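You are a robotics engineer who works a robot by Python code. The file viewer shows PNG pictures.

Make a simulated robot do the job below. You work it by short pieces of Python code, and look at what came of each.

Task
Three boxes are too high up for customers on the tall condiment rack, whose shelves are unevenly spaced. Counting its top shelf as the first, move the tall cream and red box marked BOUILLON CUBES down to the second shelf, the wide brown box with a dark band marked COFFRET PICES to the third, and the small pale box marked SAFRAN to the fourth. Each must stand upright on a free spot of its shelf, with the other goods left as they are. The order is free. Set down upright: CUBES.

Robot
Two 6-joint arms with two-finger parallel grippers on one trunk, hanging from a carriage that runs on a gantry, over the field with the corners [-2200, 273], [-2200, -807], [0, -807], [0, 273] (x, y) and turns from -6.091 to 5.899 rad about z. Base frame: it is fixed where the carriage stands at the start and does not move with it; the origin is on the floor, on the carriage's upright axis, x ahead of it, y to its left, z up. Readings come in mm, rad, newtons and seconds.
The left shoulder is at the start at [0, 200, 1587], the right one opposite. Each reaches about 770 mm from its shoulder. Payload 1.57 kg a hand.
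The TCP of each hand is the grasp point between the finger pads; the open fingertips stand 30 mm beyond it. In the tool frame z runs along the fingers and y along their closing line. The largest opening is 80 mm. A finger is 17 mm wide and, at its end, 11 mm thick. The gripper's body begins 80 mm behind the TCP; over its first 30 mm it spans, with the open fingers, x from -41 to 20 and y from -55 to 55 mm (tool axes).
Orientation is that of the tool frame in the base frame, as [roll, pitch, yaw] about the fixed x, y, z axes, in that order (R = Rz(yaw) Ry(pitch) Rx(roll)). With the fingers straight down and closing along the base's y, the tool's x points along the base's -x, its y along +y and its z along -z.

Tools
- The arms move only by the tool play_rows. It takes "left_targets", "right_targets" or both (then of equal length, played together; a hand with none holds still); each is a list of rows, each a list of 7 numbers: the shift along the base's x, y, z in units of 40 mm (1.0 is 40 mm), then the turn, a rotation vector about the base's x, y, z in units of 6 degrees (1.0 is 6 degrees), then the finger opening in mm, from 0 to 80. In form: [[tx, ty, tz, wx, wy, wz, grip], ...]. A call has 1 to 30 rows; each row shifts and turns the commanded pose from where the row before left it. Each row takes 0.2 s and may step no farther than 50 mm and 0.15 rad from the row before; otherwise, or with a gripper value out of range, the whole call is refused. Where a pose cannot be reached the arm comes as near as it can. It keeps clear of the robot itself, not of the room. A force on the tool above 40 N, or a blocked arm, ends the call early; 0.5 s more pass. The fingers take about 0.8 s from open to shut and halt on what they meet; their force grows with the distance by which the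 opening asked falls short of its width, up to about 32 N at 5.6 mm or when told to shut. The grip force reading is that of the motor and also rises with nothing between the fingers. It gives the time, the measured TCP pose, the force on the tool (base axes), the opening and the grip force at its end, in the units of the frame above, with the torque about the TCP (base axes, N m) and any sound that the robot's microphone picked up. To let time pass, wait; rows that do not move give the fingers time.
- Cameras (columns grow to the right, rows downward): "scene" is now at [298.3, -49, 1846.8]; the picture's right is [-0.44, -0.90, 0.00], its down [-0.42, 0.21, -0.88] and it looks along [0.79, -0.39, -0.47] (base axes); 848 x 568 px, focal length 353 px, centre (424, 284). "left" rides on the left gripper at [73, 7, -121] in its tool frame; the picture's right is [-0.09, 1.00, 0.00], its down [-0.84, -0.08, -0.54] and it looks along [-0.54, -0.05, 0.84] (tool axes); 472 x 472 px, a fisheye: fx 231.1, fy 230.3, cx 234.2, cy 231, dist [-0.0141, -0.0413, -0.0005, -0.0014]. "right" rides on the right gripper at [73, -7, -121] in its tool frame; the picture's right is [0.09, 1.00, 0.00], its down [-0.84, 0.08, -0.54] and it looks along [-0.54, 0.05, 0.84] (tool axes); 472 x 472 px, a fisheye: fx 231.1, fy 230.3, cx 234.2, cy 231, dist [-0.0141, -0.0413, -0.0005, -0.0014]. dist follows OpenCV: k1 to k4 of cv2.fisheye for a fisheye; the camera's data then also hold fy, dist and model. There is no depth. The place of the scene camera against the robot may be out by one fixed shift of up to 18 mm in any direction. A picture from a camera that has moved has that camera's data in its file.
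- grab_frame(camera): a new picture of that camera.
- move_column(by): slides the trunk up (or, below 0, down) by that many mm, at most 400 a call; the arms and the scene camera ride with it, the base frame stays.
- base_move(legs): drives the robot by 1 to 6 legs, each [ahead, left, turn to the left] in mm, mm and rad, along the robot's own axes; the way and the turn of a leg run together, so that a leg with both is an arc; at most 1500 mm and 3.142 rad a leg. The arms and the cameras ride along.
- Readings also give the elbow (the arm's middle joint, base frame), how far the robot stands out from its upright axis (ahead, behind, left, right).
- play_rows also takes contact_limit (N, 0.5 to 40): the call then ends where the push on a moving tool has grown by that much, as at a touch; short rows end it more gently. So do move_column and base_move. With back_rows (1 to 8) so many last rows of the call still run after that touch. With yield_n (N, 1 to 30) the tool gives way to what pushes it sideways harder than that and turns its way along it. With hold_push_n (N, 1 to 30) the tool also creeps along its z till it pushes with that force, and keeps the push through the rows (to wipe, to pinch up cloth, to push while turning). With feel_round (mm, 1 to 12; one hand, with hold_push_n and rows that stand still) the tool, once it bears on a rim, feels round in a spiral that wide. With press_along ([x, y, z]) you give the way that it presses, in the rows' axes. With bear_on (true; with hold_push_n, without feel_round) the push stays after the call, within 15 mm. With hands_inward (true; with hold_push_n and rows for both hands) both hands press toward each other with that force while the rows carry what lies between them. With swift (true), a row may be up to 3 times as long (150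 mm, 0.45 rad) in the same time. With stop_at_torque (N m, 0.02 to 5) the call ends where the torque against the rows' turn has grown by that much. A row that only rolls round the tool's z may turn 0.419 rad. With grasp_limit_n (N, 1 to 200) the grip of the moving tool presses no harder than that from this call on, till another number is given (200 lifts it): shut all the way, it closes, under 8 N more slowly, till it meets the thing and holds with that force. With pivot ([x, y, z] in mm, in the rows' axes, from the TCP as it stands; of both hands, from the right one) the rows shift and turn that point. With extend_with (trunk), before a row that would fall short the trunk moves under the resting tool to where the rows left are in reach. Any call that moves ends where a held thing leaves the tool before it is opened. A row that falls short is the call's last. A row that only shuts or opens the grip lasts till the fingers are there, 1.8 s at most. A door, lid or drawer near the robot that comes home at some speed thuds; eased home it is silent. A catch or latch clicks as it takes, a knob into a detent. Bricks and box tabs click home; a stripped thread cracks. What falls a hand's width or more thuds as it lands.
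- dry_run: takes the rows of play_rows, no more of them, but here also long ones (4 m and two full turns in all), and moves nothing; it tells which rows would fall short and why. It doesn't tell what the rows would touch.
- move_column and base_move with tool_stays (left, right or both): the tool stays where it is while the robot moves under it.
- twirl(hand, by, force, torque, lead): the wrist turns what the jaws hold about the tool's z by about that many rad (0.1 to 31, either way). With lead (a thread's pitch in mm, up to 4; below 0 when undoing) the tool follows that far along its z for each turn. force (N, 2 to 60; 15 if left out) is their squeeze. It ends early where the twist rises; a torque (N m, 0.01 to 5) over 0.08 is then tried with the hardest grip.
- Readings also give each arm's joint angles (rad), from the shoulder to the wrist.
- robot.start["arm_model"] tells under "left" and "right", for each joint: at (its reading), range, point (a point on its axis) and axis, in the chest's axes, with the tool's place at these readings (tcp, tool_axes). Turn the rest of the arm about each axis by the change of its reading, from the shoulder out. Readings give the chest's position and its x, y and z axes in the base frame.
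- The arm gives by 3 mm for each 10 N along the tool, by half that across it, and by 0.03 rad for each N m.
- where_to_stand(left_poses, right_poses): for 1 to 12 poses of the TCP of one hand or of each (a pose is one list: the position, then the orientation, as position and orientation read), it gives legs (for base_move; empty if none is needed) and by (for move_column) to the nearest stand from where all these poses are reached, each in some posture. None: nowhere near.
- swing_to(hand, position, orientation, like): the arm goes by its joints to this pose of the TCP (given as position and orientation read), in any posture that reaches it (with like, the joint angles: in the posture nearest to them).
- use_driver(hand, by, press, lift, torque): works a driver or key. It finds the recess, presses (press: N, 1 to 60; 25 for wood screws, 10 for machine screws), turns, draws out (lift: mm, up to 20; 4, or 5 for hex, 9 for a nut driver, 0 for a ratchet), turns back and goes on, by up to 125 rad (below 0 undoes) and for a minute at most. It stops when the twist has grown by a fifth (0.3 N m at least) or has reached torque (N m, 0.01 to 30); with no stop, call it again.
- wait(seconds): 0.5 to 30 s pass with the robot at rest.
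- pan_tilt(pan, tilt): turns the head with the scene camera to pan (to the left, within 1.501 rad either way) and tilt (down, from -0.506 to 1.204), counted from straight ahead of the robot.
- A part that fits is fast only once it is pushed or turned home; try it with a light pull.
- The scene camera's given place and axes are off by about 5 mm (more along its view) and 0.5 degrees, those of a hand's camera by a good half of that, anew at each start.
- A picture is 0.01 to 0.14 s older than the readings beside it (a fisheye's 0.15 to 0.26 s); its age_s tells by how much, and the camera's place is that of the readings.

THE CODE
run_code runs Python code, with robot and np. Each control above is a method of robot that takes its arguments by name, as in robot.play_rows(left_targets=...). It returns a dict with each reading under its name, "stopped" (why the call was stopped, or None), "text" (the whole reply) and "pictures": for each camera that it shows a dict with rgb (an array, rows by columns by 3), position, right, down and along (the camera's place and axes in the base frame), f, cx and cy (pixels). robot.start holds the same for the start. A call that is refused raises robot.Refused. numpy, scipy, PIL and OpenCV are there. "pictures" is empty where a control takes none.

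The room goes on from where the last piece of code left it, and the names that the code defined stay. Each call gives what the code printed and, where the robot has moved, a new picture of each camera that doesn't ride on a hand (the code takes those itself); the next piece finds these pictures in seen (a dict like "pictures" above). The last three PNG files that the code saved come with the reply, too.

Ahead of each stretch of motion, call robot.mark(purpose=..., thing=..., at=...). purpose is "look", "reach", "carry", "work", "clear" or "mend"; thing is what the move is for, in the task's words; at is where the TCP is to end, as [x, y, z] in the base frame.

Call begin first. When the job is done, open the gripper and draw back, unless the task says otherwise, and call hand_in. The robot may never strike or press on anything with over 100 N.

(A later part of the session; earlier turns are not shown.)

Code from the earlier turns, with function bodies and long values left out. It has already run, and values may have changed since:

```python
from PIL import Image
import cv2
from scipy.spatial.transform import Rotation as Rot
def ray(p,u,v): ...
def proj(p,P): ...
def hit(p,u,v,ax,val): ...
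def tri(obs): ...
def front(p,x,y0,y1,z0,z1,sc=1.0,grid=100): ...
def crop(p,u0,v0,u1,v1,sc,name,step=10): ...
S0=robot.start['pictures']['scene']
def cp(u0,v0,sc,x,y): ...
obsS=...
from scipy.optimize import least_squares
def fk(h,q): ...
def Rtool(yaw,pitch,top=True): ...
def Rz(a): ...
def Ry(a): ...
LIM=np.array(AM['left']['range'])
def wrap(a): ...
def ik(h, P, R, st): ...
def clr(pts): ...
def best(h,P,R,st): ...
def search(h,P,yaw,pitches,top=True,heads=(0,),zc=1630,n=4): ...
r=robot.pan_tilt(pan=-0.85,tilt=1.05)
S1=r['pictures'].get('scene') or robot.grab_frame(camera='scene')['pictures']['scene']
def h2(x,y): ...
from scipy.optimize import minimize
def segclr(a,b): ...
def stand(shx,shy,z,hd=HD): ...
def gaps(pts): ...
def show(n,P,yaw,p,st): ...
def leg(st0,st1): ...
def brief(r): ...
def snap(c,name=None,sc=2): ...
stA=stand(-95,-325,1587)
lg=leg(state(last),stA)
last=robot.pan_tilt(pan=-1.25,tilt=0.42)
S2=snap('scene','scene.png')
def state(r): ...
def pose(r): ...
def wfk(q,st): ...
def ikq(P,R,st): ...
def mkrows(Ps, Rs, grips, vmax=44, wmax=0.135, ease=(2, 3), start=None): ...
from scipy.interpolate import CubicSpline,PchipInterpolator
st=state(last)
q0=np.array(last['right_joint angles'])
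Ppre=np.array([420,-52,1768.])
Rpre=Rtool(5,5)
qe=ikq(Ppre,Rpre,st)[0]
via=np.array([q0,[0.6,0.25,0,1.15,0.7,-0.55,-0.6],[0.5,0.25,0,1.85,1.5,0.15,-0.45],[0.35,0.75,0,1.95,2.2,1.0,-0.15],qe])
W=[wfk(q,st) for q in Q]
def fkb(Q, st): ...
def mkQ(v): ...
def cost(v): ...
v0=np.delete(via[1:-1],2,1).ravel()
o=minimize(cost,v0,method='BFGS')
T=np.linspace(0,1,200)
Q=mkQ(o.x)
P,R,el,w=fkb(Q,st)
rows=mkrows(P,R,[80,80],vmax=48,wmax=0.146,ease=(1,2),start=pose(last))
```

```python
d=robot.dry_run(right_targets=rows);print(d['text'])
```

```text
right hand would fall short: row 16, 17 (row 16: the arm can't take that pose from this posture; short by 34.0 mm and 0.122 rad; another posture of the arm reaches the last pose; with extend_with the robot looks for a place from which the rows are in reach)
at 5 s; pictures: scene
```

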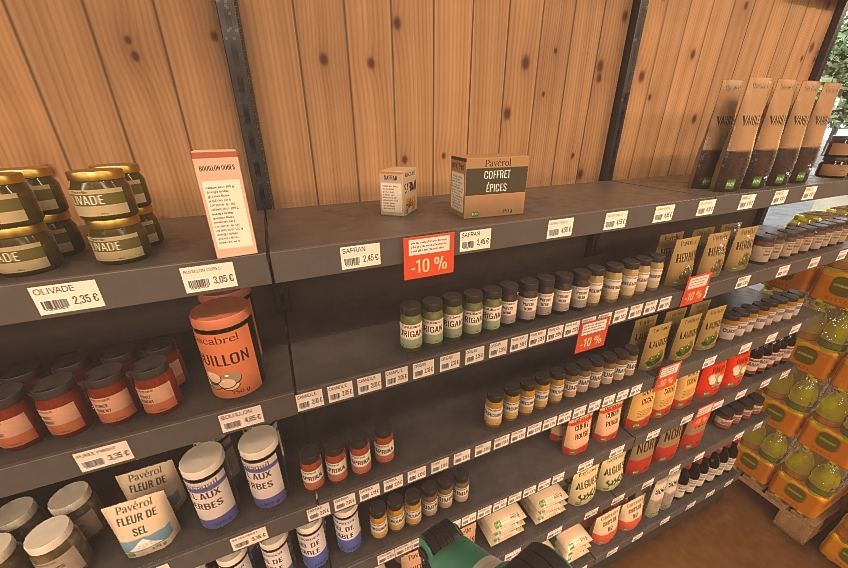

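```python
def cost2(v):
    Q=mkQ(v);dQ=np.diff(Q,axis=0);q5=(Q[1:,5]+Q[:-1,5])/2
    return cost(v)+len(dQ)*0.5*((dQ[:,4]**2+dQ[:,6]**2)*np.exp(-(q5/0.28)**2)).sum()*8+0.3*len(dQ)**3*(np.diff(Q,2,axis=0)**2).sum()/100
T=np.linspace(0,1,60)
Qo=mkQ(o.x);v0=np.delete(Qo[np.linspace(0,59,8).astype(int)[1:-1]],2,1).ravel()
o2=minimize(cost2,v0,method='BFGS');print(o2.fun)
T=np.linspace(0,1,200);Q=mkQ(o2.x);P,R,el,w=fkb(Q,st)
for i in list(range(0,200,12))+[199]: print(Q[i],P[i].round(),(P[i]+30*R[i][:,2]).round()[0],w[i].round(),el[i].round())
rows=mkrows(P,R,[80,80],vmax=48,wmax=0.146,ease=(1,2),start=pose(last));print(len(rows))
if len(rows)<=30: print(robot.dry_run(right_targets=rows)['text'])
```

```text
29.33795623523025
[ 0.67  0.74  0.    0.21 -0.   -0.96 -0.67] [ 292. -259. 1000.] 292.0 [ 292. -258. 1225.] [ 121. -288. 1387.]
[ 0.62  0.75  0.    0.21  0.22 -0.89 -0.59] [ 301. -196. 1007.] 303.0 [ 291. -238. 1228.] [ 121. -276. 1389.]
[ 0.57  0.76  0.    0.23  0.44 -0.84 -0.52] [ 312. -139. 1024.] 315.0 [ 291. -219. 1233.] [ 119. -266. 1390.]
[ 0.54  0.75  0.    0.28  0.65 -0.81 -0.44] [ 326.  -87. 1050.] 331.0 [ 293. -202. 1240.] [ 116. -257. 1389.]
[ 0.5   0.74  0.    0.36  0.86 -0.8  -0.36] [ 341.  -40. 1086.] 348.0 [ 295. -186. 1251.] [ 111. -251. 1386.]
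[ 0.46  0.72  0.    0.47  1.06 -0.77 -0.27] [ 356.    3. 1129.] 364.0 [ 294. -169. 1261.] [ 103. -244. 1381.]
[ 0.41  0.68  0.    0.58  1.26 -0.7  -0.19] [ 368.   40. 1176.] 379.0 [ 287. -148. 1270.] [  92. -237. 1373.]
[ 0.35  0.65  0.    0.7   1.43 -0.58 -0.1 ] [ 378.   69. 1225.] 391.0 [ 276. -124. 1282.] [  80. -228. 1366.]
[ 0.28  0.62  0.    0.84  1.57 -0.42 -0.03] [ 386.   90. 1277.] 402.0 [ 262.  -97. 1300.] [  67. -219. 1360.]
[ 0.2   0.61  0.    0.97  1.68 -0.24  0.02] [ 390.  103. 1331.] 410.0 [ 245.  -69. 1324.] [  56. -208. 1357.]
[ 0.13  0.61  0.    1.09  1.76 -0.02  0.07] [ 392.  109. 1387.] 414.0 [ 226.  -40. 1356.] [  47. -195. 1358.]
[0.05 0.64 0.   1.21 1.82 0.22 0.1 ] [ 392.  106. 1446.] 416.0 [ 207.  -13. 1397.] [  41. -179. 1364.]
[-0.01  0.71  0.    1.31  1.9   0.45  0.11] [ 391.   96. 1510.] 417.0 [ 192.   10. 1450.] [  42. -160. 1378.]
[-0.04  0.81  0.    1.4   2.01  0.67  0.09] [ 391.   80. 1574.] 419.0 [ 181.   22. 1516.] [  49. -139. 1403.]
[-0.04  0.95  0.    1.46  2.16  0.88  0.08] [ 397.   57. 1633.] 426.0 [ 179.   20. 1591.] [  64. -121. 1438.]
[0.   1.11 0.   1.49 2.3  1.1  0.09] [ 410.   21. 1687.] 440.0 [ 187.   -3. 1668.] [  87. -114. 1483.]
[0.08 1.29 0.   1.49 2.44 1.32 0.12] [ 420.  -24. 1738.] 450.0 [ 196.  -43. 1744.] [ 113. -121. 1536.]
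[0.14 1.4  0.   1.49 2.53 1.45 0.15] [ 420.  -52. 1768.] 450.0 [ 197.  -72. 1788.] [ 127. -130. 1568.]
29
right hand would fall short: row 18 (row 18: the arm can't take that pose from this posture; short by 20.0 mm and 0.07 rad; another posture of the arm reaches the last pose; with extend_with the robot looks for a place from which the rows are in reach)
at 5 s; pictures: scene
```

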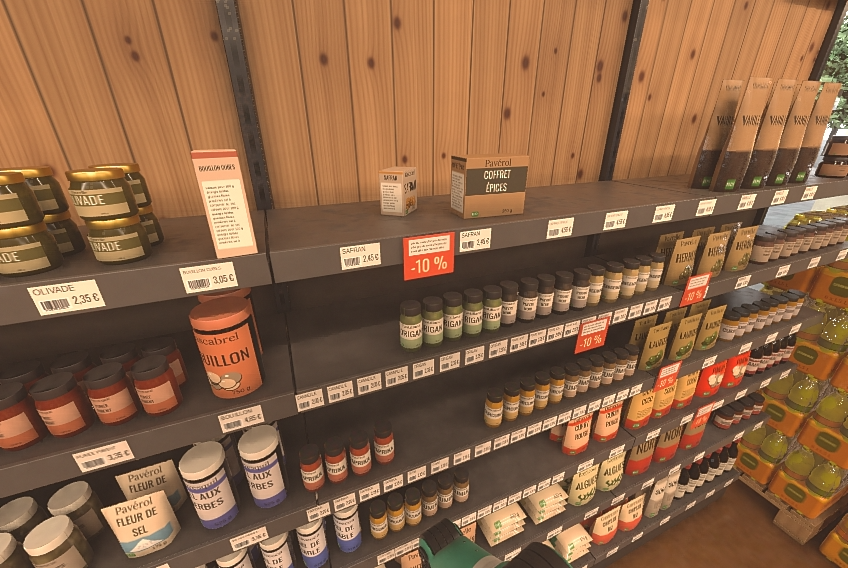

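```python
def cost3(v):
    Q=mkQ(v);q5=Q[:,5]
    return cost2(v)+20*(Q[:,4]**2*np.exp(-(q5/0.25)**2)).sum()
T=np.linspace(0,1,60)
v0=np.array([[.65,.45,.6,0,-.5,-.6],[.6,.2,1.0,0,0,-.3],[.55,.1,1.4,.3,.5,0],[.45,.2,1.7,1,.7,0],[.3,.5,1.9,1.7,.9,0],[.2,.95,1.8,2.2,1.2,0.1]]).ravel()
o3=minimize(cost3,v0,method='BFGS');print(o3.fun)
T=np.linspace(0,1,200);Q=mkQ(o3.x);P,R,el,w=fkb(Q,st)
for i in list(range(0,200,12))+[199]: print(Q[i],P[i].round(),(P[i]+30*R[i][:,2]).round()[0],w[i].round(),el[i].round())
rows=mkrows(P,R,[80,80],vmax=49,wmax=0.148,ease=(1,2),start=pose(last));print(len(rows))
rows30=rows if len(rows)<=30 else mkrows(P,R,[80,80],vmax=49*len(rows)/29,wmax=0.148*len(rows)/29,ease=(1,2),start=pose(last))
print(len(rows30),robot.dry_run(right_targets=rows30)['text'])
```

```text
37.11827956329483
[ 0.67  0.74  0.    0.21 -0.   -0.96 -0.67] [ 292. -259. 1000.] 292.0 [ 292. -258. 1225.] [ 121. -288. 1387.]
[ 0.53  0.72  0.    0.21  0.01 -0.72 -0.38] [ 312. -193.  993.] 318.0 [ 269. -208. 1213.] [ 109. -259. 1381.]
[ 0.42  0.7   0.    0.2   0.01 -0.47 -0.13] [ 327. -132.  997.] 338.0 [ 243. -171. 1202.] [  95. -237. 1376.]
[ 0.35  0.68  0.    0.18  0.01 -0.22  0.04] [ 343.  -86. 1014.] 358.0 [ 223. -150. 1194.] [  85. -224. 1372.]
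[0.3  0.67 0.   0.17 0.02 0.04 0.14] [ 359.  -52. 1044.] 379.0 [ 210. -140. 1188.] [  79. -217. 1370.]
[0.26 0.67 0.   0.16 0.08 0.27 0.21] [ 369.  -21. 1082.] 391.0 [ 199. -127. 1186.] [  74. -209. 1370.]
[0.19 0.68 0.   0.15 0.21 0.46 0.29] [ 370.   10. 1125.] 394.0 [ 187. -104. 1189.] [  67. -196. 1372.]
[0.1  0.7  0.   0.18 0.38 0.6  0.35] [ 370.   39. 1172.] 396.0 [ 177.  -72. 1201.] [  58. -179. 1377.]
[0.02 0.73 0.   0.25 0.6  0.68 0.38] [ 375.   67. 1227.] 402.0 [ 172.  -32. 1227.] [  51. -161. 1385.]
[-0.05  0.78  0.    0.36  0.83  0.72  0.38] [ 380.   93. 1288.] 407.0 [ 171.   11. 1267.] [  44. -143. 1395.]
[-0.1   0.83  0.    0.51  1.07  0.76  0.35] [ 384.  111. 1353.] 413.0 [ 171.   49. 1319.] [  40. -129. 1406.]
[-0.13  0.88  0.    0.68  1.31  0.81  0.29] [ 389.  117. 1421.] 418.0 [ 171.   76. 1381.] [  38. -117. 1419.]
[-0.15  0.94  0.    0.86  1.53  0.87  0.22] [ 392.  113. 1491.] 421.0 [ 171.   91. 1453.] [  40. -107. 1434.]
[-0.15  1.01  0.    1.03  1.76  0.96  0.14] [ 393.   99. 1562.] 423.0 [ 170.   89. 1533.] [  46.  -98. 1455.]
[-0.12  1.11  0.    1.2   1.98  1.07  0.09] [ 398.   72. 1628.] 428.0 [ 173.   68. 1613.] [  60.  -93. 1481.]
[-0.04  1.21  0.    1.33  2.19  1.2   0.08] [ 410.   29. 1685.] 440.0 [ 185.   25. 1687.] [  83.  -99. 1512.]
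[0.07 1.33 0.   1.43 2.4  1.36 0.12] [ 420.  -22. 1737.] 450.0 [ 196.  -34. 1753.] [ 111. -116. 1547.]
[0.14 1.4  0.   1.49 2.53 1.45 0.15] [ 420.  -52. 1768.] 450.0 [ 197.  -72. 1788.] [ 127. -130. 1568.]
32
29 every row is in reach
at 5 s; pictures: scene
```

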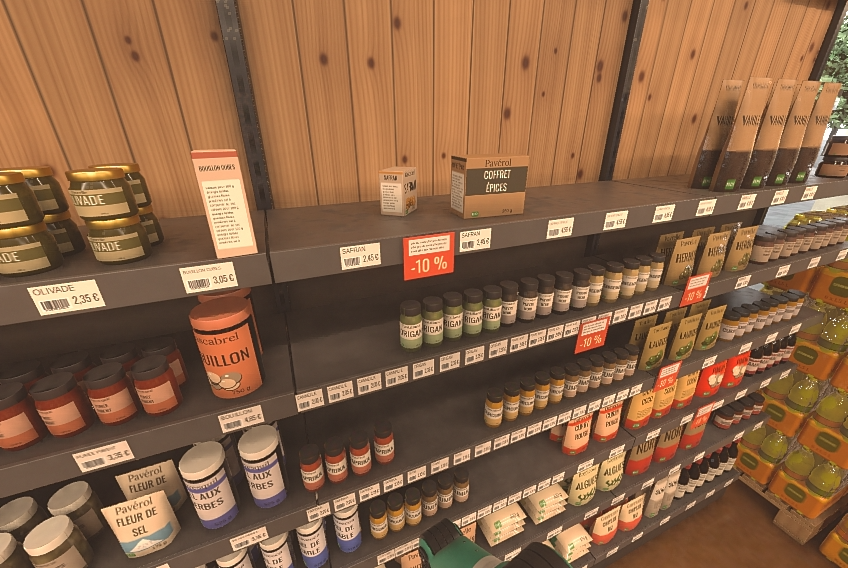

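```python
robot.mark(purpose="reach",thing="box marked BOUILLON CUBES",at=[538,-42,1760])
last=robot.play_rows(right_targets=rows30,swift=True);brief(last)
H1=snap('right','right.png');print({k:v for k,v in H1.items() if k!='rgb'})
```

```text
{'stopped': None, 't': 11.7, 'right_position': [419.0, -51.2, 1768.8], 'right_orientation': [3.103, -1.482, 0.129], 'right_wrist_force': [0.2, 0.3, 0.3], 'right_wrist_torque': [0.04, 0.05, 0.0], 'right_opening': 80.1, 'right_gripper_force': 0.1, 'right_joint angles': [0.141, 1.4, 0.0, 1.492, 2.531, 1.456, 0.14], 'right_elbow': [126.2, -128.7, 1568.6], 'robot x, y, heading': [-252.1, -194.9, 0.845], 'chest position': [-253.7, -193.1, 1586.6], 'trunk travel left (down, up)': [-587.0, 49.0]}
>> ["right joints allow a turn about the tool's z of: [2.793, -3.142]"]
{'position': array([ 304.7,  -54.5, 1852.8]), 'right': array([ 0.1 , -0.99,  0.1 ]), 'down': array([-0.6 , -0.14, -0.79]), 'along': array([ 0.79,  0.02, -0.61]), 'f': 231.1, 'cx': 234.2, 'cy': 231.0, 'fy': 230.3, 'dist': array([-0.01, -0.04, -0.  , -0.  ]), 'model': 'fisheye', 'age_s': 0.228}
at 12 s; pictures: scene, right.png
```

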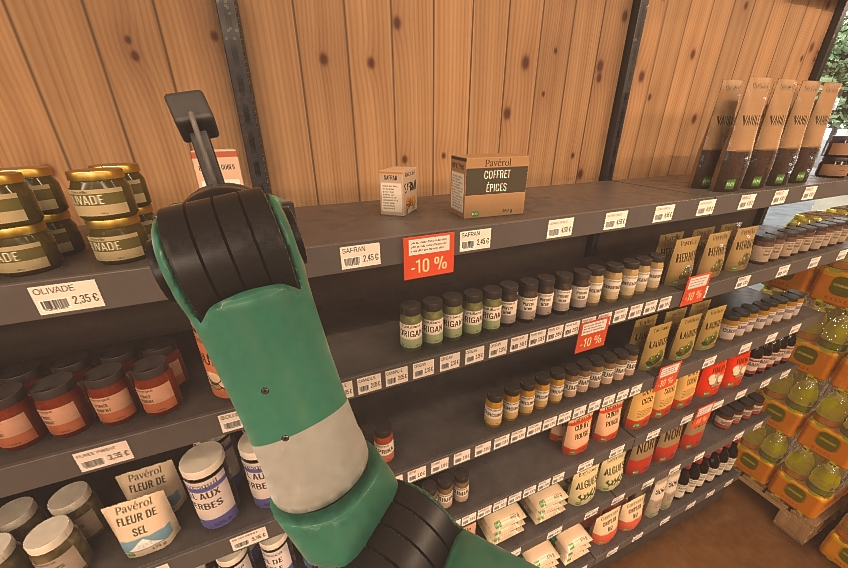

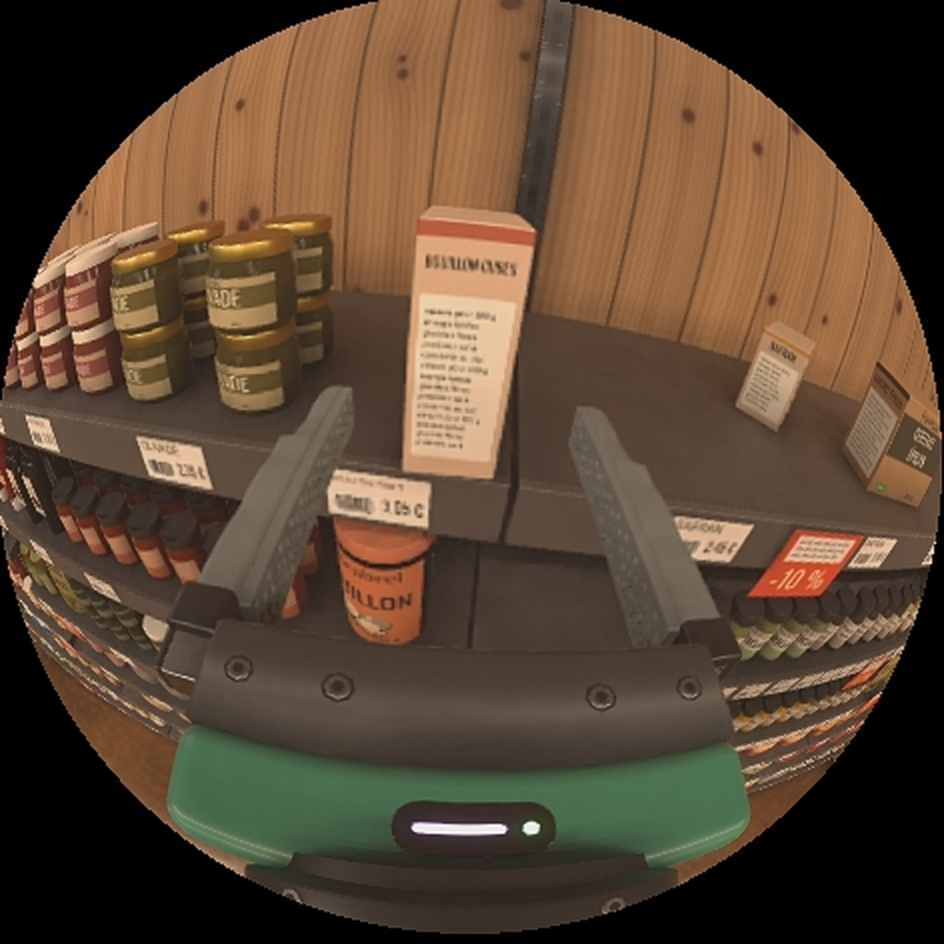

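```python
crop(H1,150,90,290,280,6,'a.png',10)
crop(H1,330,150,472,310,7,'b.png',10)
crop(S2,170,130,560,300,4,'c.png',20)
```

```text
at 12 s; pictures: a.png, b.png, c.png
```

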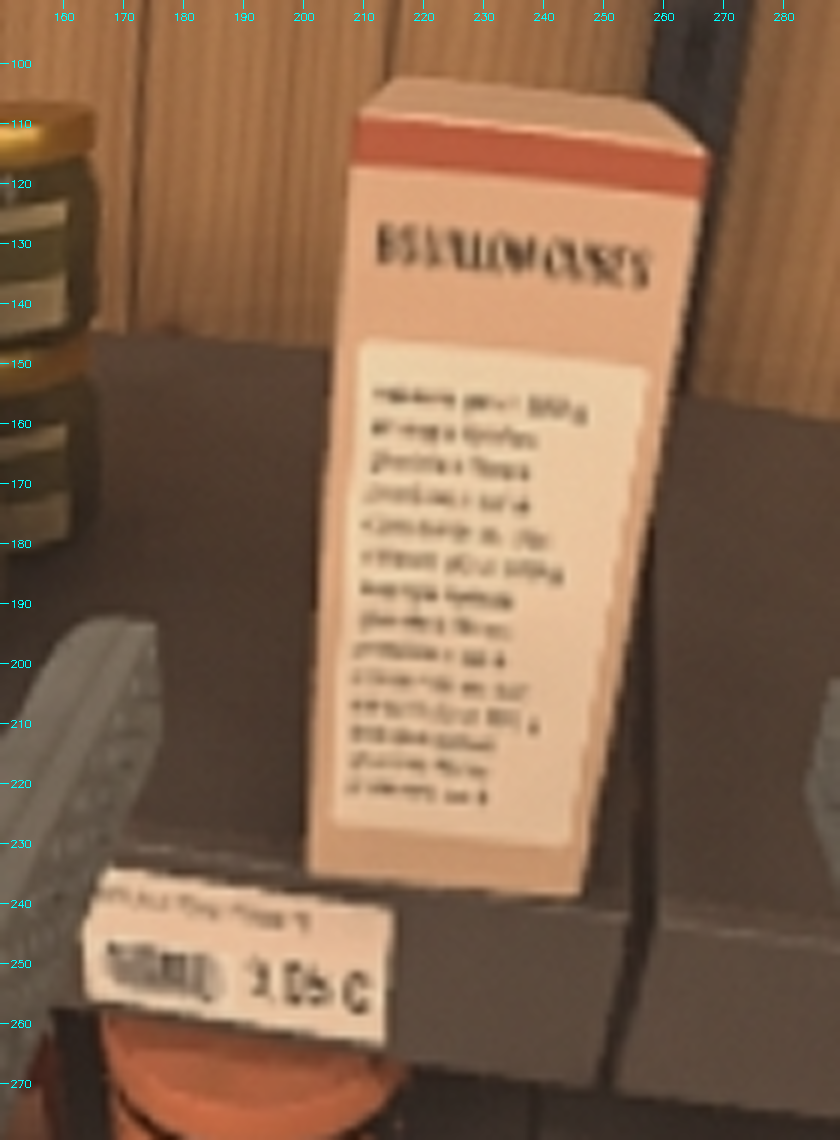

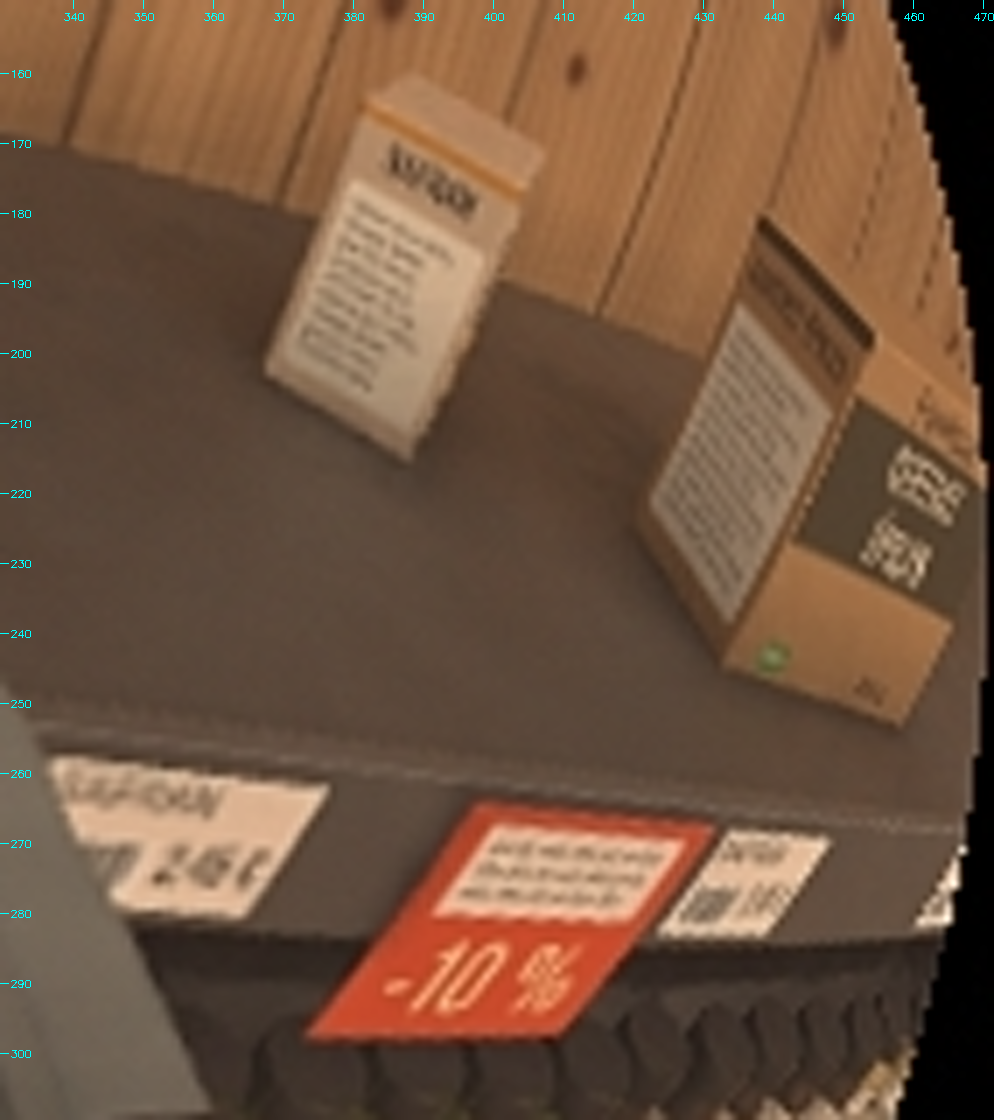

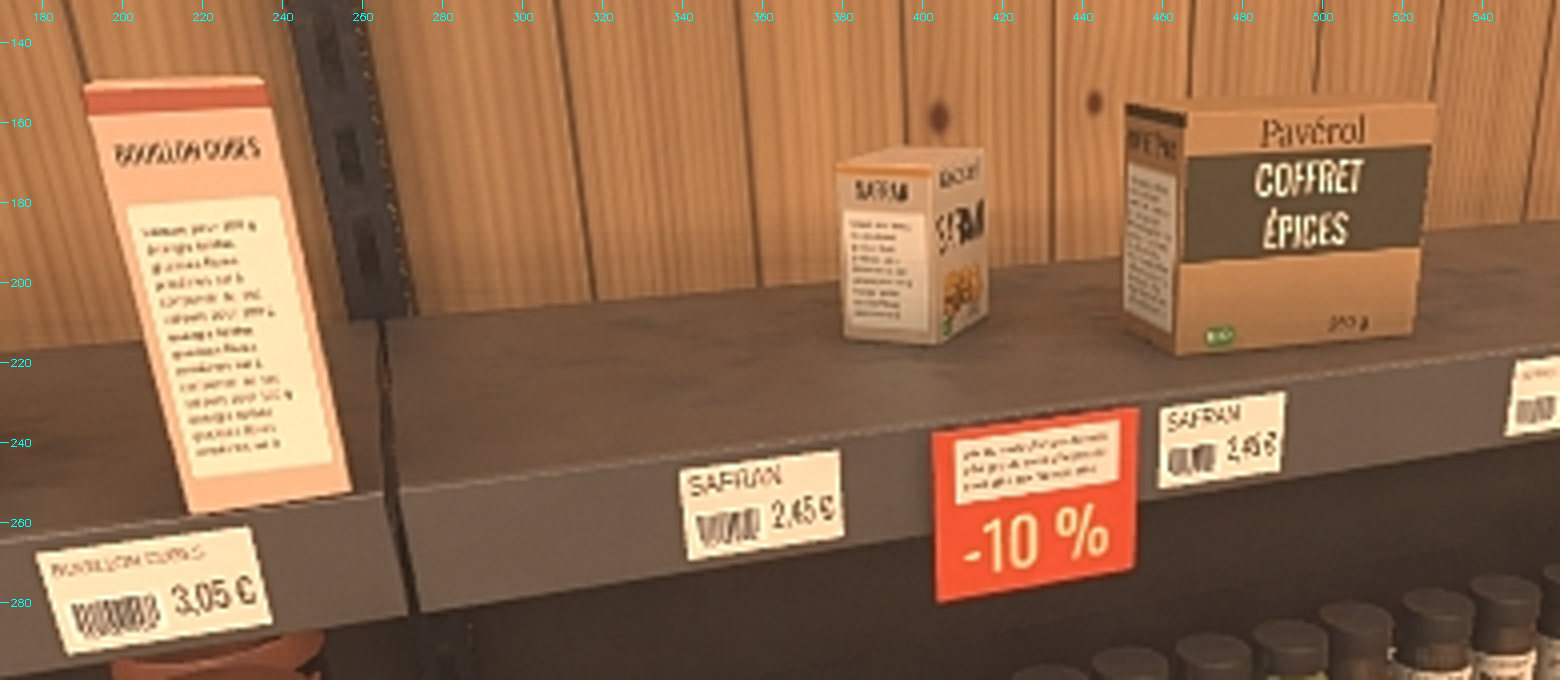

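```python
CAM={'S0':(S0,'s',0.),'S1':(S1,'s',0.),'S2':(S2,'s',0.84),'H1':(H1,'h',0)}
OBS=[]
def add(cam,box,d,f): 
    for k,xy in d.items(): OBS.append((cam,box,k,np.array(f(*xy))))
for n in obsS: add('S0',n,obsS[n],lambda u,v:(u,v))
add('H1','B',dict(bl=(308,876),br=(583,897),tl=(356,112),tr=(711,153),tlb=(397,76),trb=(652,100)),lambda x,y:cp(150,90,6,x,y))
f=lambda x,y:cp(330,150,7,x,y)
add('H1','S',dict(bl=(263,370),br=(409,466),tl=(364,97),tr=(528,186),tlb=(411,73),trb=(547,152)),f)
add('H1','C',dict(bl=(637,520),br=(723,667),brb=(901,728),tl=(760,213),tr=(877,337)),f)
add('H1','T',dict(stag_tr=(331,787),stag_br=(245,920),red_tl=(476,801),red_tr=(716,826),red_bl=(304,1038),red_br=(562,1038)),f)
add('H1','T',dict(btag_tr=(394,908),btag_br=(386,1048),btag_tl=(106,867)),lambda x,y:cp(150,90,6,x,y))
f=lambda x,y:cp(170,130,4,x,y)
add('S2','B',dict(bl=(189,514),br=(353,491),tl=(83,85),tr=(265,81)),f)
add('S2','S',dict(bl=(843,339),br=(937,346),brb=(989,322),tl=(835,163),tr=(933,165),trb=(985,148)),f)
add('S2','C',dict(bl=(1122,327),br=(1175,356),brb=(1414,334),tl=(1125,101),tr=(1186,110),trb=(1438,102)),f)
add('S2','T',dict(btag_tl=(35,553),btag_tr=(249,527),btag_br=(272,624),stag_tl=(679,469),stag_bl=(688,560),stag_tr=(840,450),stag_br=(844,535),red_tl=(933,432),red_tr=(1138,407),red_bl=(937,603),red_br=(1135,568)),f)
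add('S0','T',dict(btag_tl=(266,834),btag_tr=(501,767),btag_br=(524,843),stag_tl=(897,648),stag_bl=(897,718),stag_tr=(1023,613),stag_br=(1016,678),red_tl=(1096,588),red_tr=(1238,547),red_bl=(1073,714),red_br=(1211,669)),h2)
add('S1','T',dict(btag_br=(94,398),stag_tl=(484,44),stag_bl=(531,160),stag_br=(661,92),red_bl=(751,139)),h2)
add('S1','B',dict(br=(69,186)),h2)
BOX0={'B':[503,-40,5,50,70,135],'S':[648,-310,-42,50,80,85],'C':[596,-430,-93,68,140,111]} # front-face centre x,y, yaw, width, depth, height
def corner(b,k,zs):
    x,y,a,w,d,h=b;a=np.radians(a);u=np.array([np.cos(a),np.sin(a),0]);l=np.array([-np.sin(a),np.cos(a),0])
    return np.array([x,y,zs])+l*w/2*(1 if k[1]=='l' else -1)+u*d*(len(k)==3)+np.array([0,0,h*(k[0]=='t')])
def corr(c,x):
    p,t,hd=c;A=np.stack([p['right'],p['down'],p['along']],1);o=dict(p)
    if t=='s': dp=x[0:3]+Rz(hd)@x[3:6]+A@x[6:9];w=x[9:12]
    else: dp=A@x[12:15];w=x[15:18]
    A2=A@Rot.from_rotvec(np.radians(w)).as_matrix();o['position']=p['position']+dp;o['right'],o['down'],o['along']=A2.T
    return o
SIG=np.array([7]*6+[3,3,5]+[.4]*3+[2,2,3]+[.25]*3)
def fit():
    global CX,BOX,ZS,TAG
    tn=sorted({o[2] for o in OBS if o[1]=='T'});bn=list(BOX0)
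    t0=[tri([(CAM[o[0]][0],*o[3]) for o in OBS if o[2]==k and o[1]=='T'])[0] for k in tn]
    x0=np.r_[np.zeros(18),1690,np.ravel([BOX0[b] for b in bn]),np.ravel(t0)];nb=19+6*len(bn)
    def res(x,raw=False):
        cams={k:corr(c,x) for k,c in CAM.items()};r=[]
        for c,b,k,uv in OBS:
            X=x[nb+3*tn.index(k):][:3] if b=='T' else corner(x[19+6*bn.index(b):][:6],k,x[18])
            r.append(proj(cams[c],X)-uv)
        if raw:return np.array(r)
        return np.r_[np.ravel(r)/0.5,x[:18]/SIG]
    s=least_squares(res,x0,loss='soft_l1');x=s.x;sd=np.sqrt(np.diag(np.linalg.inv(s.jac.T@s.jac)))
    CX=x[:18];ZS=x[18];BOX={b:x[19+6*i:][:6] for i,b in enumerate(bn)};TAG={k:x[nb+3*i:][:3] for i,k in enumerate(tn)}
    r=res(x,True);print('rms',np.sqrt((r**2).mean()),'worst',[(o[:3],e.round(1)) for o,e in zip(OBS,r) if np.abs(e).max()>1.3])
    print('cam',CX,'\nZS',ZS,sd[18])
    for i,b in enumerate(bn):print(b,BOX[b],'+-',sd[19+6*i:][:6])
    print({k:v.round(1).tolist() for k,v in TAG.items()})
fit()
```

```text
rms 0.6426786291135357 worst [(('S0', 'B', 'tlb'), array([-1.8, -2.3])), (('S0', 'B', 'trb'), array([ 0.3, -2.3])), (('S0', 'C', 'tl'), array([ 1.4, -0.4])), (('H1', 'T', 'btag_tl'), array([-4.8, -0.4])), (('S2', 'S', 'brb'), array([-0.1, -2.2]))]
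cam [ 1.57 -8.77  0.14  0.15 -2.74  0.14  1.28  0.28 -2.77 -0.32 -0.16  0.14 -0.47  0.02 -0.19 -0.08  1.16 -0.15] 
ZS 1692.7945555622753 3.642932698028371
B [498.74 -44.26   4.8   48.57  69.12 133.3 ] +- [4.35 2.32 0.4  0.8  3.67 2.11]
S [ 637.03 -309.91  -42.65   48.95   73.43   82.81] +- [6.29 4.68 0.54 0.9  2.75 1.35]
C [ 587.54 -425.57  -93.83   66.34  129.6   107.6 ] +- [5.7  6.21 0.51 1.33 2.35 1.72]
{'btag_br': [498.3, -34.6, 1649.3], 'btag_tl': [496.7, 26.1, 1686.8], 'btag_tr': [496.5, -35.2, 1686.3], 'red_bl': [492.7, -280.0, 1617.5], 'red_br': [487.1, -369.8, 1619.8], 'red_tl': [493.3, -280.0, 1690.0], 'red_tr': [492.0, -371.2, 1690.4], 'stag_bl': [495.2, -180.3, 1651.7], 'stag_br': [495.8, -241.8, 1650.8], 'stag_tl': [496.1, -180.2, 1687.0], 'stag_tr': [496.1, -242.3, 1686.4]}
at 12 s; pictures: none, as the robot has not moved
```

```python
P,R=pose(last)
im=np.ascontiguousarray(cv2.resize(H1['rgb'][170:340,70:390],None,fx=4,fy=4,interpolation=cv2.INTER_CUBIC))
for cam,col in [(H1,(0,255,255)),(corr(CAM['H1'],CX),(255,0,0))]:
  for sy in (40,-40):
    for sx in (8.5,-8.5):
      for z in (30,15,0,-15,-30,-45):
        uv=proj(cam,P+R@[sx,sy,z]);c=((uv-[70,170]+.5)*4);cv2.circle(im,(int(c[0]),int(c[1])),2,col,-1)
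Image.fromarray(im).save('a.png')
for k in ['bl','br']:
    uv=[o[3] for o in OBS if o[:3]==('H1','B',k)][0];print(k,hit(H1,*uv,2,1692),hit(H1,*uv,0,499))
```

```text
bl [ 496.57  -14.23 1692.  ] [ 499.    -13.72 1689.96]
br [ 501.41  -64.43 1692.  ] [ 499.    -64.31 1693.97]
at 12 s; pictures: a.png
```

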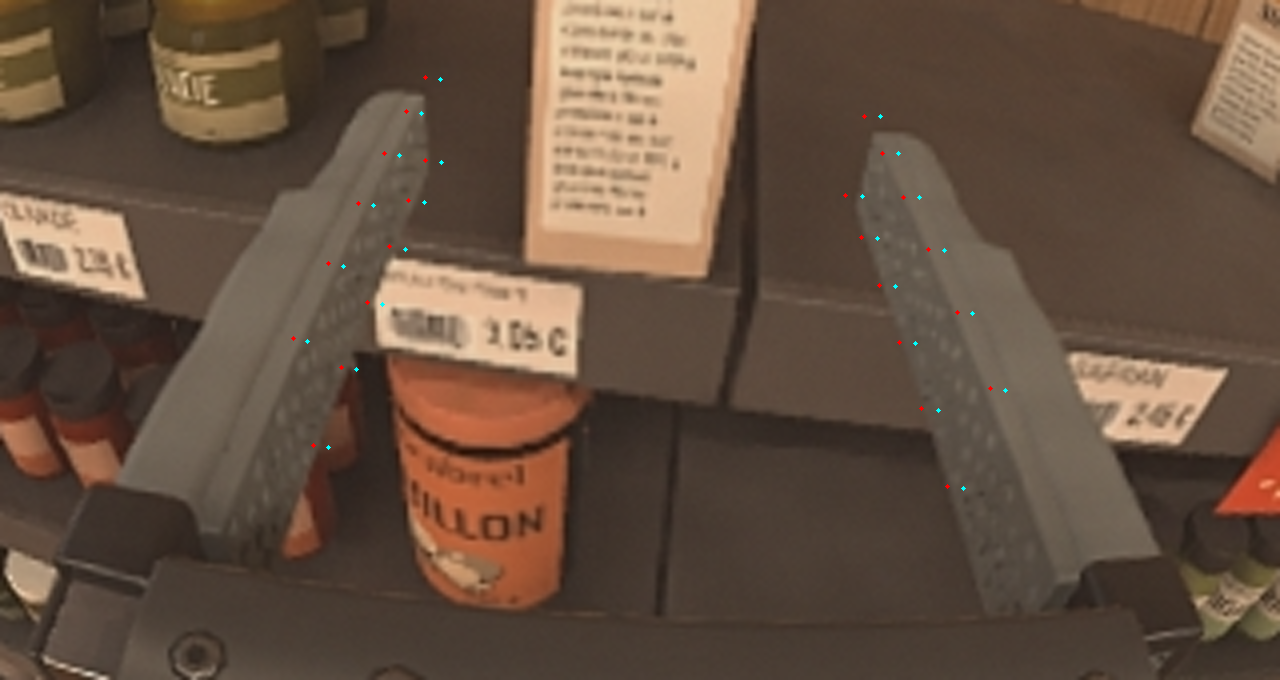

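```python
from scipy.spatial.transform import Slerp
def path(keys,n=160):
    # smooth curve through key poses [(P,R),...]
    Ps=np.array([k[0] for k in keys],float);rr=Rot.from_matrix(np.array([k[1] for k in keys]))
    d=np.linalg.norm(np.diff(Ps,axis=0),axis=1)+100*(rr[1:]*rr[:-1].inv()).magnitude()+1e-6;s=np.r_[0,np.cumsum(d)]
    t=np.linspace(0,s[-1],n);P=PchipInterpolator(s,Ps)(t) if len(keys)>2 else np.linspace(Ps[0],Ps[1],n)
    rv=(rr*rr[0].inv()).as_rotvec();RV=PchipInterpolator(s,rv)(t) if len(keys)>2 else np.linspace(rv[0],rv[1],n)
    return P,(Rot.from_rotvec(RV)*rr[0]).as_matrix()
def check(P,R,st):
    o=[ikq(p,r,st) for p,r in zip(P[::4],R[::4])]+[ikq(P[-1],R[-1],st)]
    if any(x is None for x in o): print('UNREACHABLE');return
    print('min margin %.2f, D %.0f..%.0f, gaps'%(min(x[1] for x in o),min(x[3] for x in o),max(x[3] for x in o)),np.min([gaps(x[2]) for x in o],0).round(),'q end',o[-1][0])
G=np.array([534,-39.3,1760.]);RG=Rtool(5,5)
P,R=path([pose(last),(G-[55*np.cos(.087),55*np.sin(.087),-2],RG),(G,RG)]);check(P,R,state(last))
rows=mkrows(P,R,[80,76],vmax=30,ease=(1,3))+[[0,0,0,0,0,0,0]];print(len(rows))
last=robot.play_rows(right_targets=rows,grasp_limit_n=22);brief(last)
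H2=snap('right','right.png')
```

```text
min margin 0.29, D 443..531, gaps [356. 303. 171.  66.] q end [0.27 1.65 0.   0.67 2.53 0.94 0.44]
7
{'stopped': None, 't': 15.8, 'right_position': [535.0, -40.5, 1759.5], 'right_orientation': [-3.097, -1.486, 0.044], 'right_wrist_force': [-0.5, 0.5, 0.7], 'right_wrist_torque': [-0.02, 0.0, 0.01], 'right_opening': 0.2, 'right_gripper_force': 0.1, 'right_joint angles': [0.274, 1.651, 0.0, 0.66, 2.531, 0.935, 0.443], 'right_elbow': [144.8, -163.7, 1646.5], 'robot x, y, heading': [-252.1, -194.9, 0.845], 'chest position': [-253.7, -193.1, 1586.6], 'trunk travel left (down, up)': [-587.0, 49.0]}
>> ["right joints allow a turn about the tool's z of: [2.443, -3.316]"]
at 16 s; pictures: scene, right.png
```

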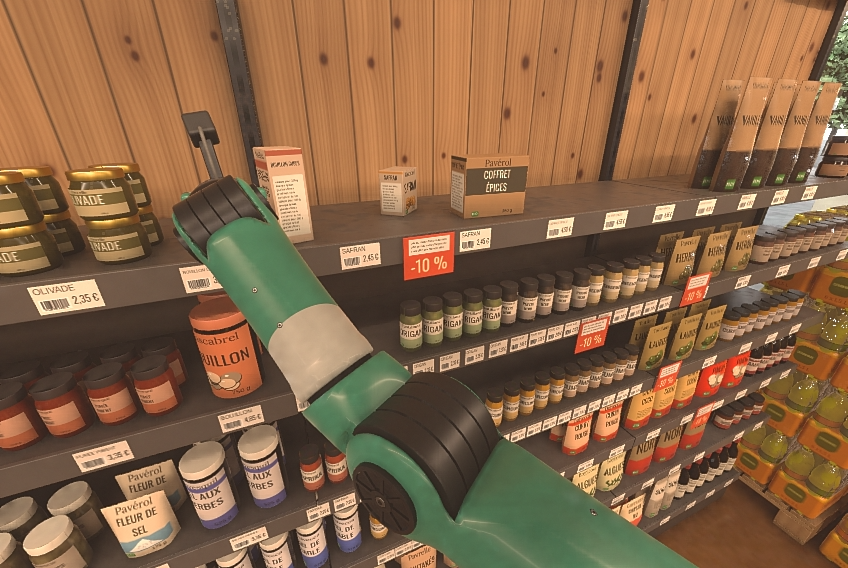

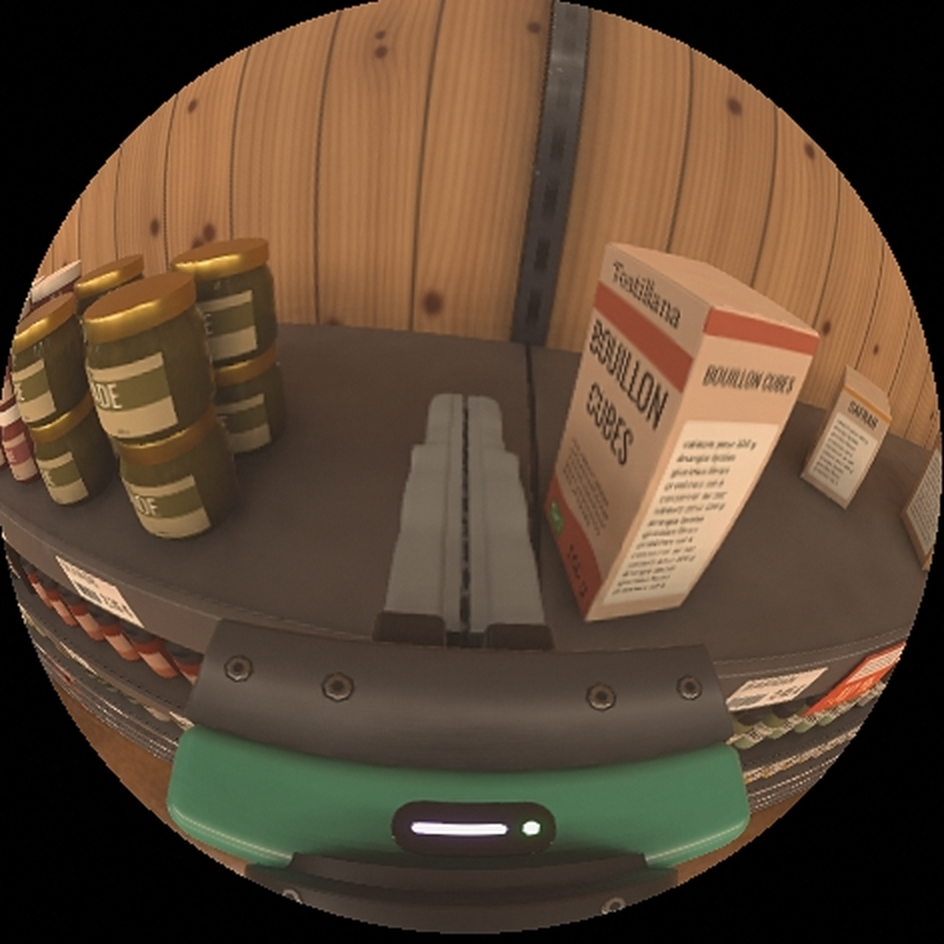

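```python
S3=seen['scene']
H2b=snap('right');print(np.abs(H2b['rgb'].astype(int)-H2['rgb']).mean())
crop(H2,260,110,472,330,5,'a.png',10)
crop(S3,230,130,560,290,4,'b.png',20)
```

```text
7.860583943790099
at 16 s; pictures: a.png, b.png
```

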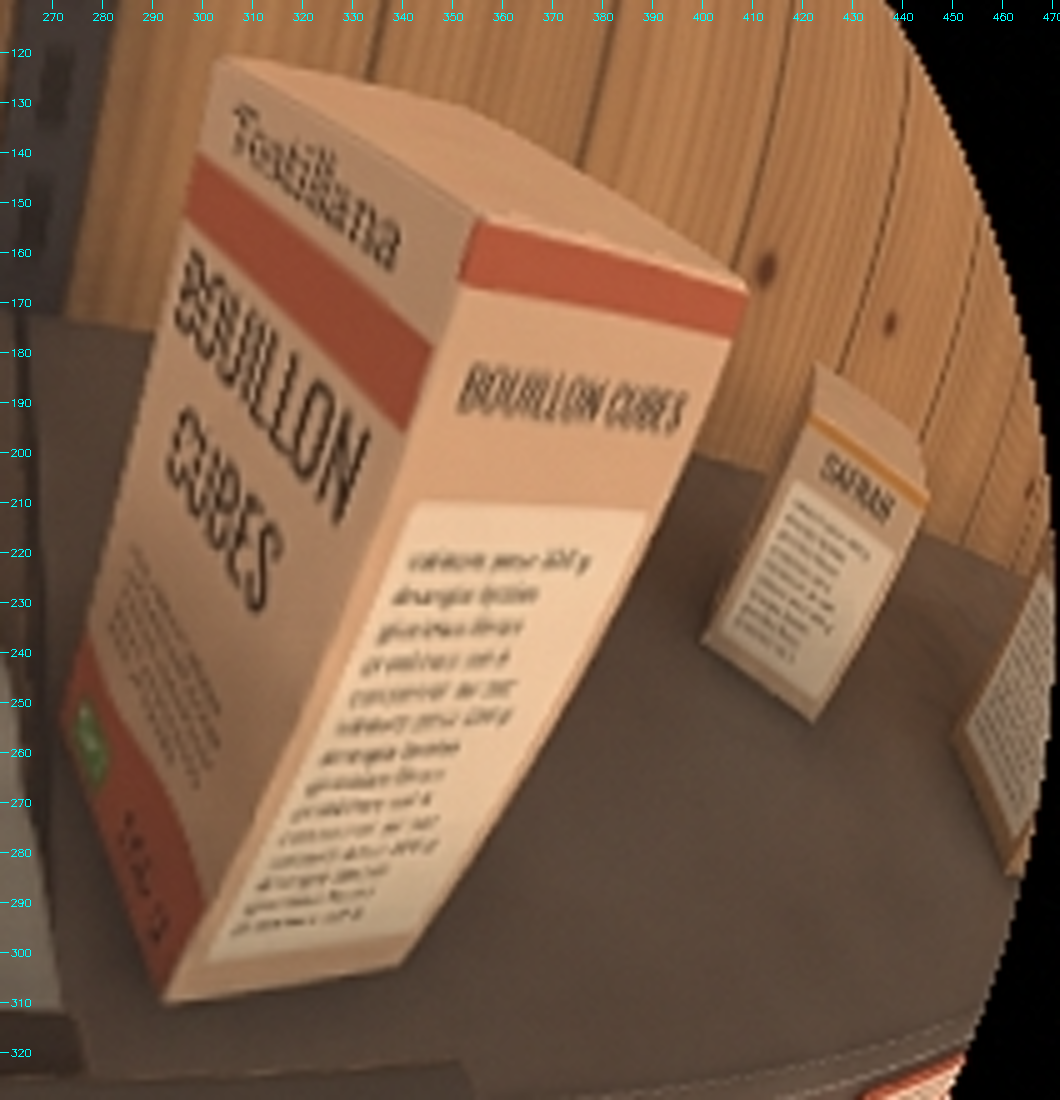

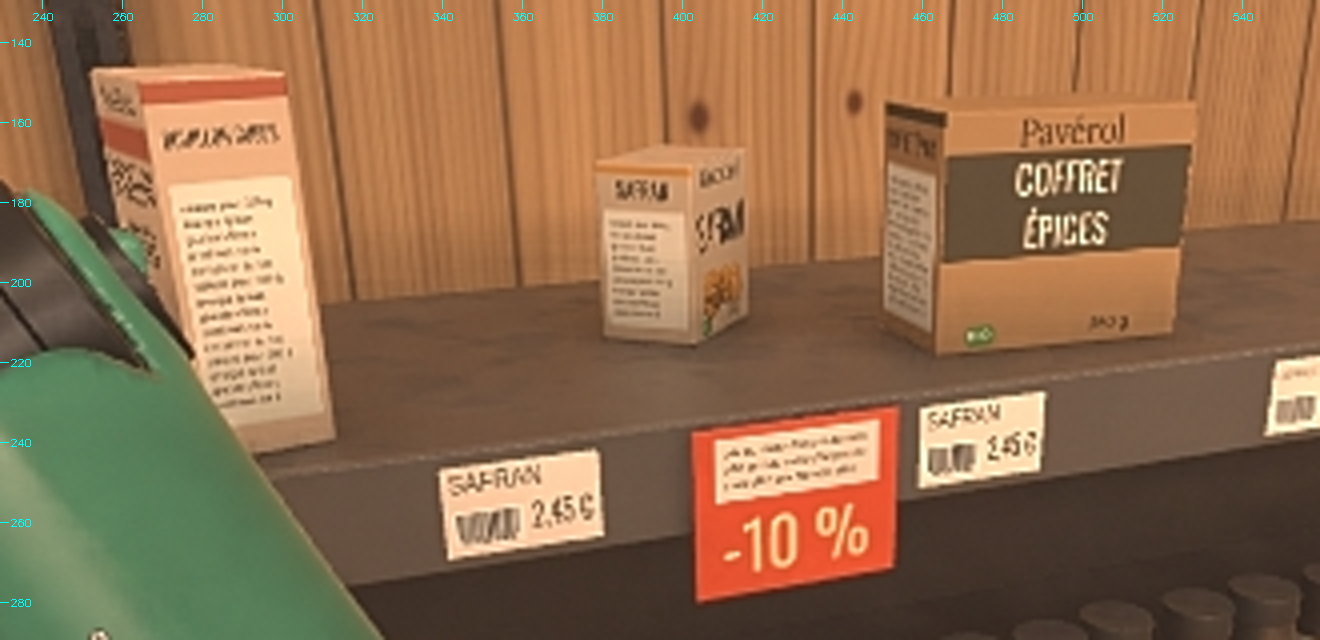

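```python
H2c=snap('right')
Image.fromarray(np.hstack([H2['rgb'],H2b['rgb'],H2c['rgb']])).save('a.png')
print([np.abs(a['rgb'].astype(int)-b['rgb']).mean() for a,b in [(H2,H2b),(H2b,H2c)]])
CAM['H2']=(H2,'h',0);CAM['S3']=(S3,'s',0.84)
BOX0['N']=[530,-125,10,49,72,134]
f=lambda x,y:cp(260,110,5,x,y)
add('H2','N',dict(bl=(163,1003),br=(401,966),blb=(58,716),tl=(481,213),tr=(750,284),tlb=(217,57),trb=(466,106)),f)
add('H2','S',dict(bl=(700,638),br=(812,724),tl=(811,410),tr=(930,492),tlb=(818,362)),f)
add('H2','C',dict(bl=(952,737),br=(1008,877)),f)
add('S3','N',dict(br=(336,439),tl=(139,80),tr=(285,73),tlb=(91,69)),lambda x,y:cp(230,130,4,x,y))
OBS[:]=[o for o in OBS if o[:3] not in [('H1','T','btag_tl'),('S0','B','tlb'),('S0','B','trb')]]
# add a stand error (odometry) and the fingertip mid point
STAND={'S0':0,'S1':0,'S2':1,'H1':1,'H2':1,'S3':1};STC={1:np.array([-253.7,-193.1,0])}
def corr2(k,x,e):
    o=corr(CAM[k],x);i=STAND[k]
    if i:
        ee=e[3*(i-1):3*i];B=Rz(np.radians(ee[2]));o['position']=B@(o['position']-STC[i])+STC[i]+[ee[0],ee[1],0]
        for a in('right','down','along'):o[a]=B@o[a]
    return o
PH2,RH2=pose(last)
def fit():
    global CX,BOX,ZS,TAG,EST
    tn=sorted({o[2] for o in OBS if o[1]=='T'});bn=list(BOX0);ns=max(STAND.values())
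    t0=[tri([(CAM[o[0]][0],*o[3]) for o in OBS if o[2]==k and o[1]=='T'])[0] for k in tn]
    x0=np.r_[np.zeros(18),1690,np.ravel([BOX0[b] for b in bn]),np.ravel(t0),np.zeros(3*ns)];nb=19+6*len(bn)
    def res(x,raw=False):
        e=x[-3*ns:];cams={k:corr2(k,x,e) for k in CAM};r=[]
        for c,b,k,uv in OBS:
            X=x[nb+3*tn.index(k):][:3] if b=='T' else corner(x[19+6*bn.index(b):][:6],k,x[18])
            r.append(proj(cams[c],X)-uv)
        if raw:return np.array(r)
        c=corr(CAM['H2'],x);g=[proj(c,PH2+RH2@[6,0,28])[0]-232.0,proj(c,PH2+RH2@[8.5,0,-45])[0]-232.2]
        bb=x[19:25];nn=x[19+18:19+24]
        return np.r_[np.ravel(r)/0.5,x[:18]/SIG,e/np.tile([2,2,.3],ns),np.array(g)/0.5,(bb[3:]-nn[3:])/0.2]
    s=least_squares(res,x0,loss='soft_l1');x=s.x;sd=np.sqrt(np.diag(np.linalg.inv(s.jac.T@s.jac)))
    CX=x[:18];ZS=x[18];EST=x[-3*ns:];BOX={b:x[19+6*i:][:6] for i,b in enumerate(bn)};TAG={k:x[nb+3*i:][:3] for i,k in enumerate(tn)}
    r=res(x,True);print('rms',np.sqrt((r**2).mean()),'worst',[(o[:3],e.round(1)) for o,e in zip(OBS,r) if np.abs(e).max()>1.3])
    print('cam',CX,'stand',EST,'\nZS',ZS,sd[18])
    for i,b in enumerate(bn):print(b,BOX[b],'+-',sd[19+6*i:][:6])
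    print({k:v.round(1).tolist() for k,v in TAG.items()})
fit()
```

```text
[np.float64(7.860583943790099), np.float64(5.481877812889016)]
rms 0.6135099155570047 worst [(('S0', 'C', 'bl'), array([-1.4, -0.4])), (('H1', 'B', 'bl'), array([ 1.5, -0.3])), (('H1', 'B', 'tl'), array([-0.5,  3.2])), (('H1', 'B', 'tr'), array([-1.8,  2.2])), (('S2', 'B', 'bl'), array([1.5, 0.4])), (('S2', 'S', 'brb'), array([-0.2, -2.1])), (('S0', 'T', 'red_bl'), array([-0.1,  1.3])), (('S1', 'T', 'stag_br'), array([ 1.3, -2. ])), (('H2', 'N', 'tl'), array([ 1.6, -0.8])), (('H2', 'N', 'tlb'), array([-0.4, -1.7]))]
cam [  3.46 -10.27  -1.22  -2.47  -0.87  -1.22   0.4   -0.59  -0.61  -0.4   -0.58  -0.07   2.15  -0.3   -0.48  -0.37   0.14  -0.46] stand [-0.5  -0.23  0.01] 
ZS 1688.3639523813079 2.7993378752609326
B [501.72 -42.4    5.75  48.87  69.35 134.58] +- [3.48 2.53 0.58 0.42 0.91 0.98]
S [ 642.1  -307.76  -42.28   49.12   72.54   83.37] +- [3.61 3.07 0.49 0.5  2.39 0.7 ]
C [ 593.58 -424.55  -93.42   66.9   130.04  108.24] +- [3.68 3.52 0.49 0.87 1.51 0.8 ]
N [ 530.57 -121.56   13.88   48.8    69.33  132.52] +- [3.31 2.54 0.51 0.45 0.89 1.02]
{'btag_br': [500.6, -32.6, 1645.3], 'btag_tl': [499.6, 28.9, 1682.1], 'btag_tr': [499.3, -33.0, 1681.9], 'red_bl': [496.6, -279.0, 1612.6], 'red_br': [491.8, -369.2, 1615.5], 'red_tl': [497.2, -279.0, 1686.3], 'red_tr': [496.9, -370.5, 1686.5], 'stag_bl': [499.3, -179.3, 1646.7], 'stag_br': [498.8, -240.5, 1647.1], 'stag_tl': [500.4, -179.3, 1682.2], 'stag_tr': [499.8, -241.1, 1682.6]}
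at 16 s; pictures: a.png
```

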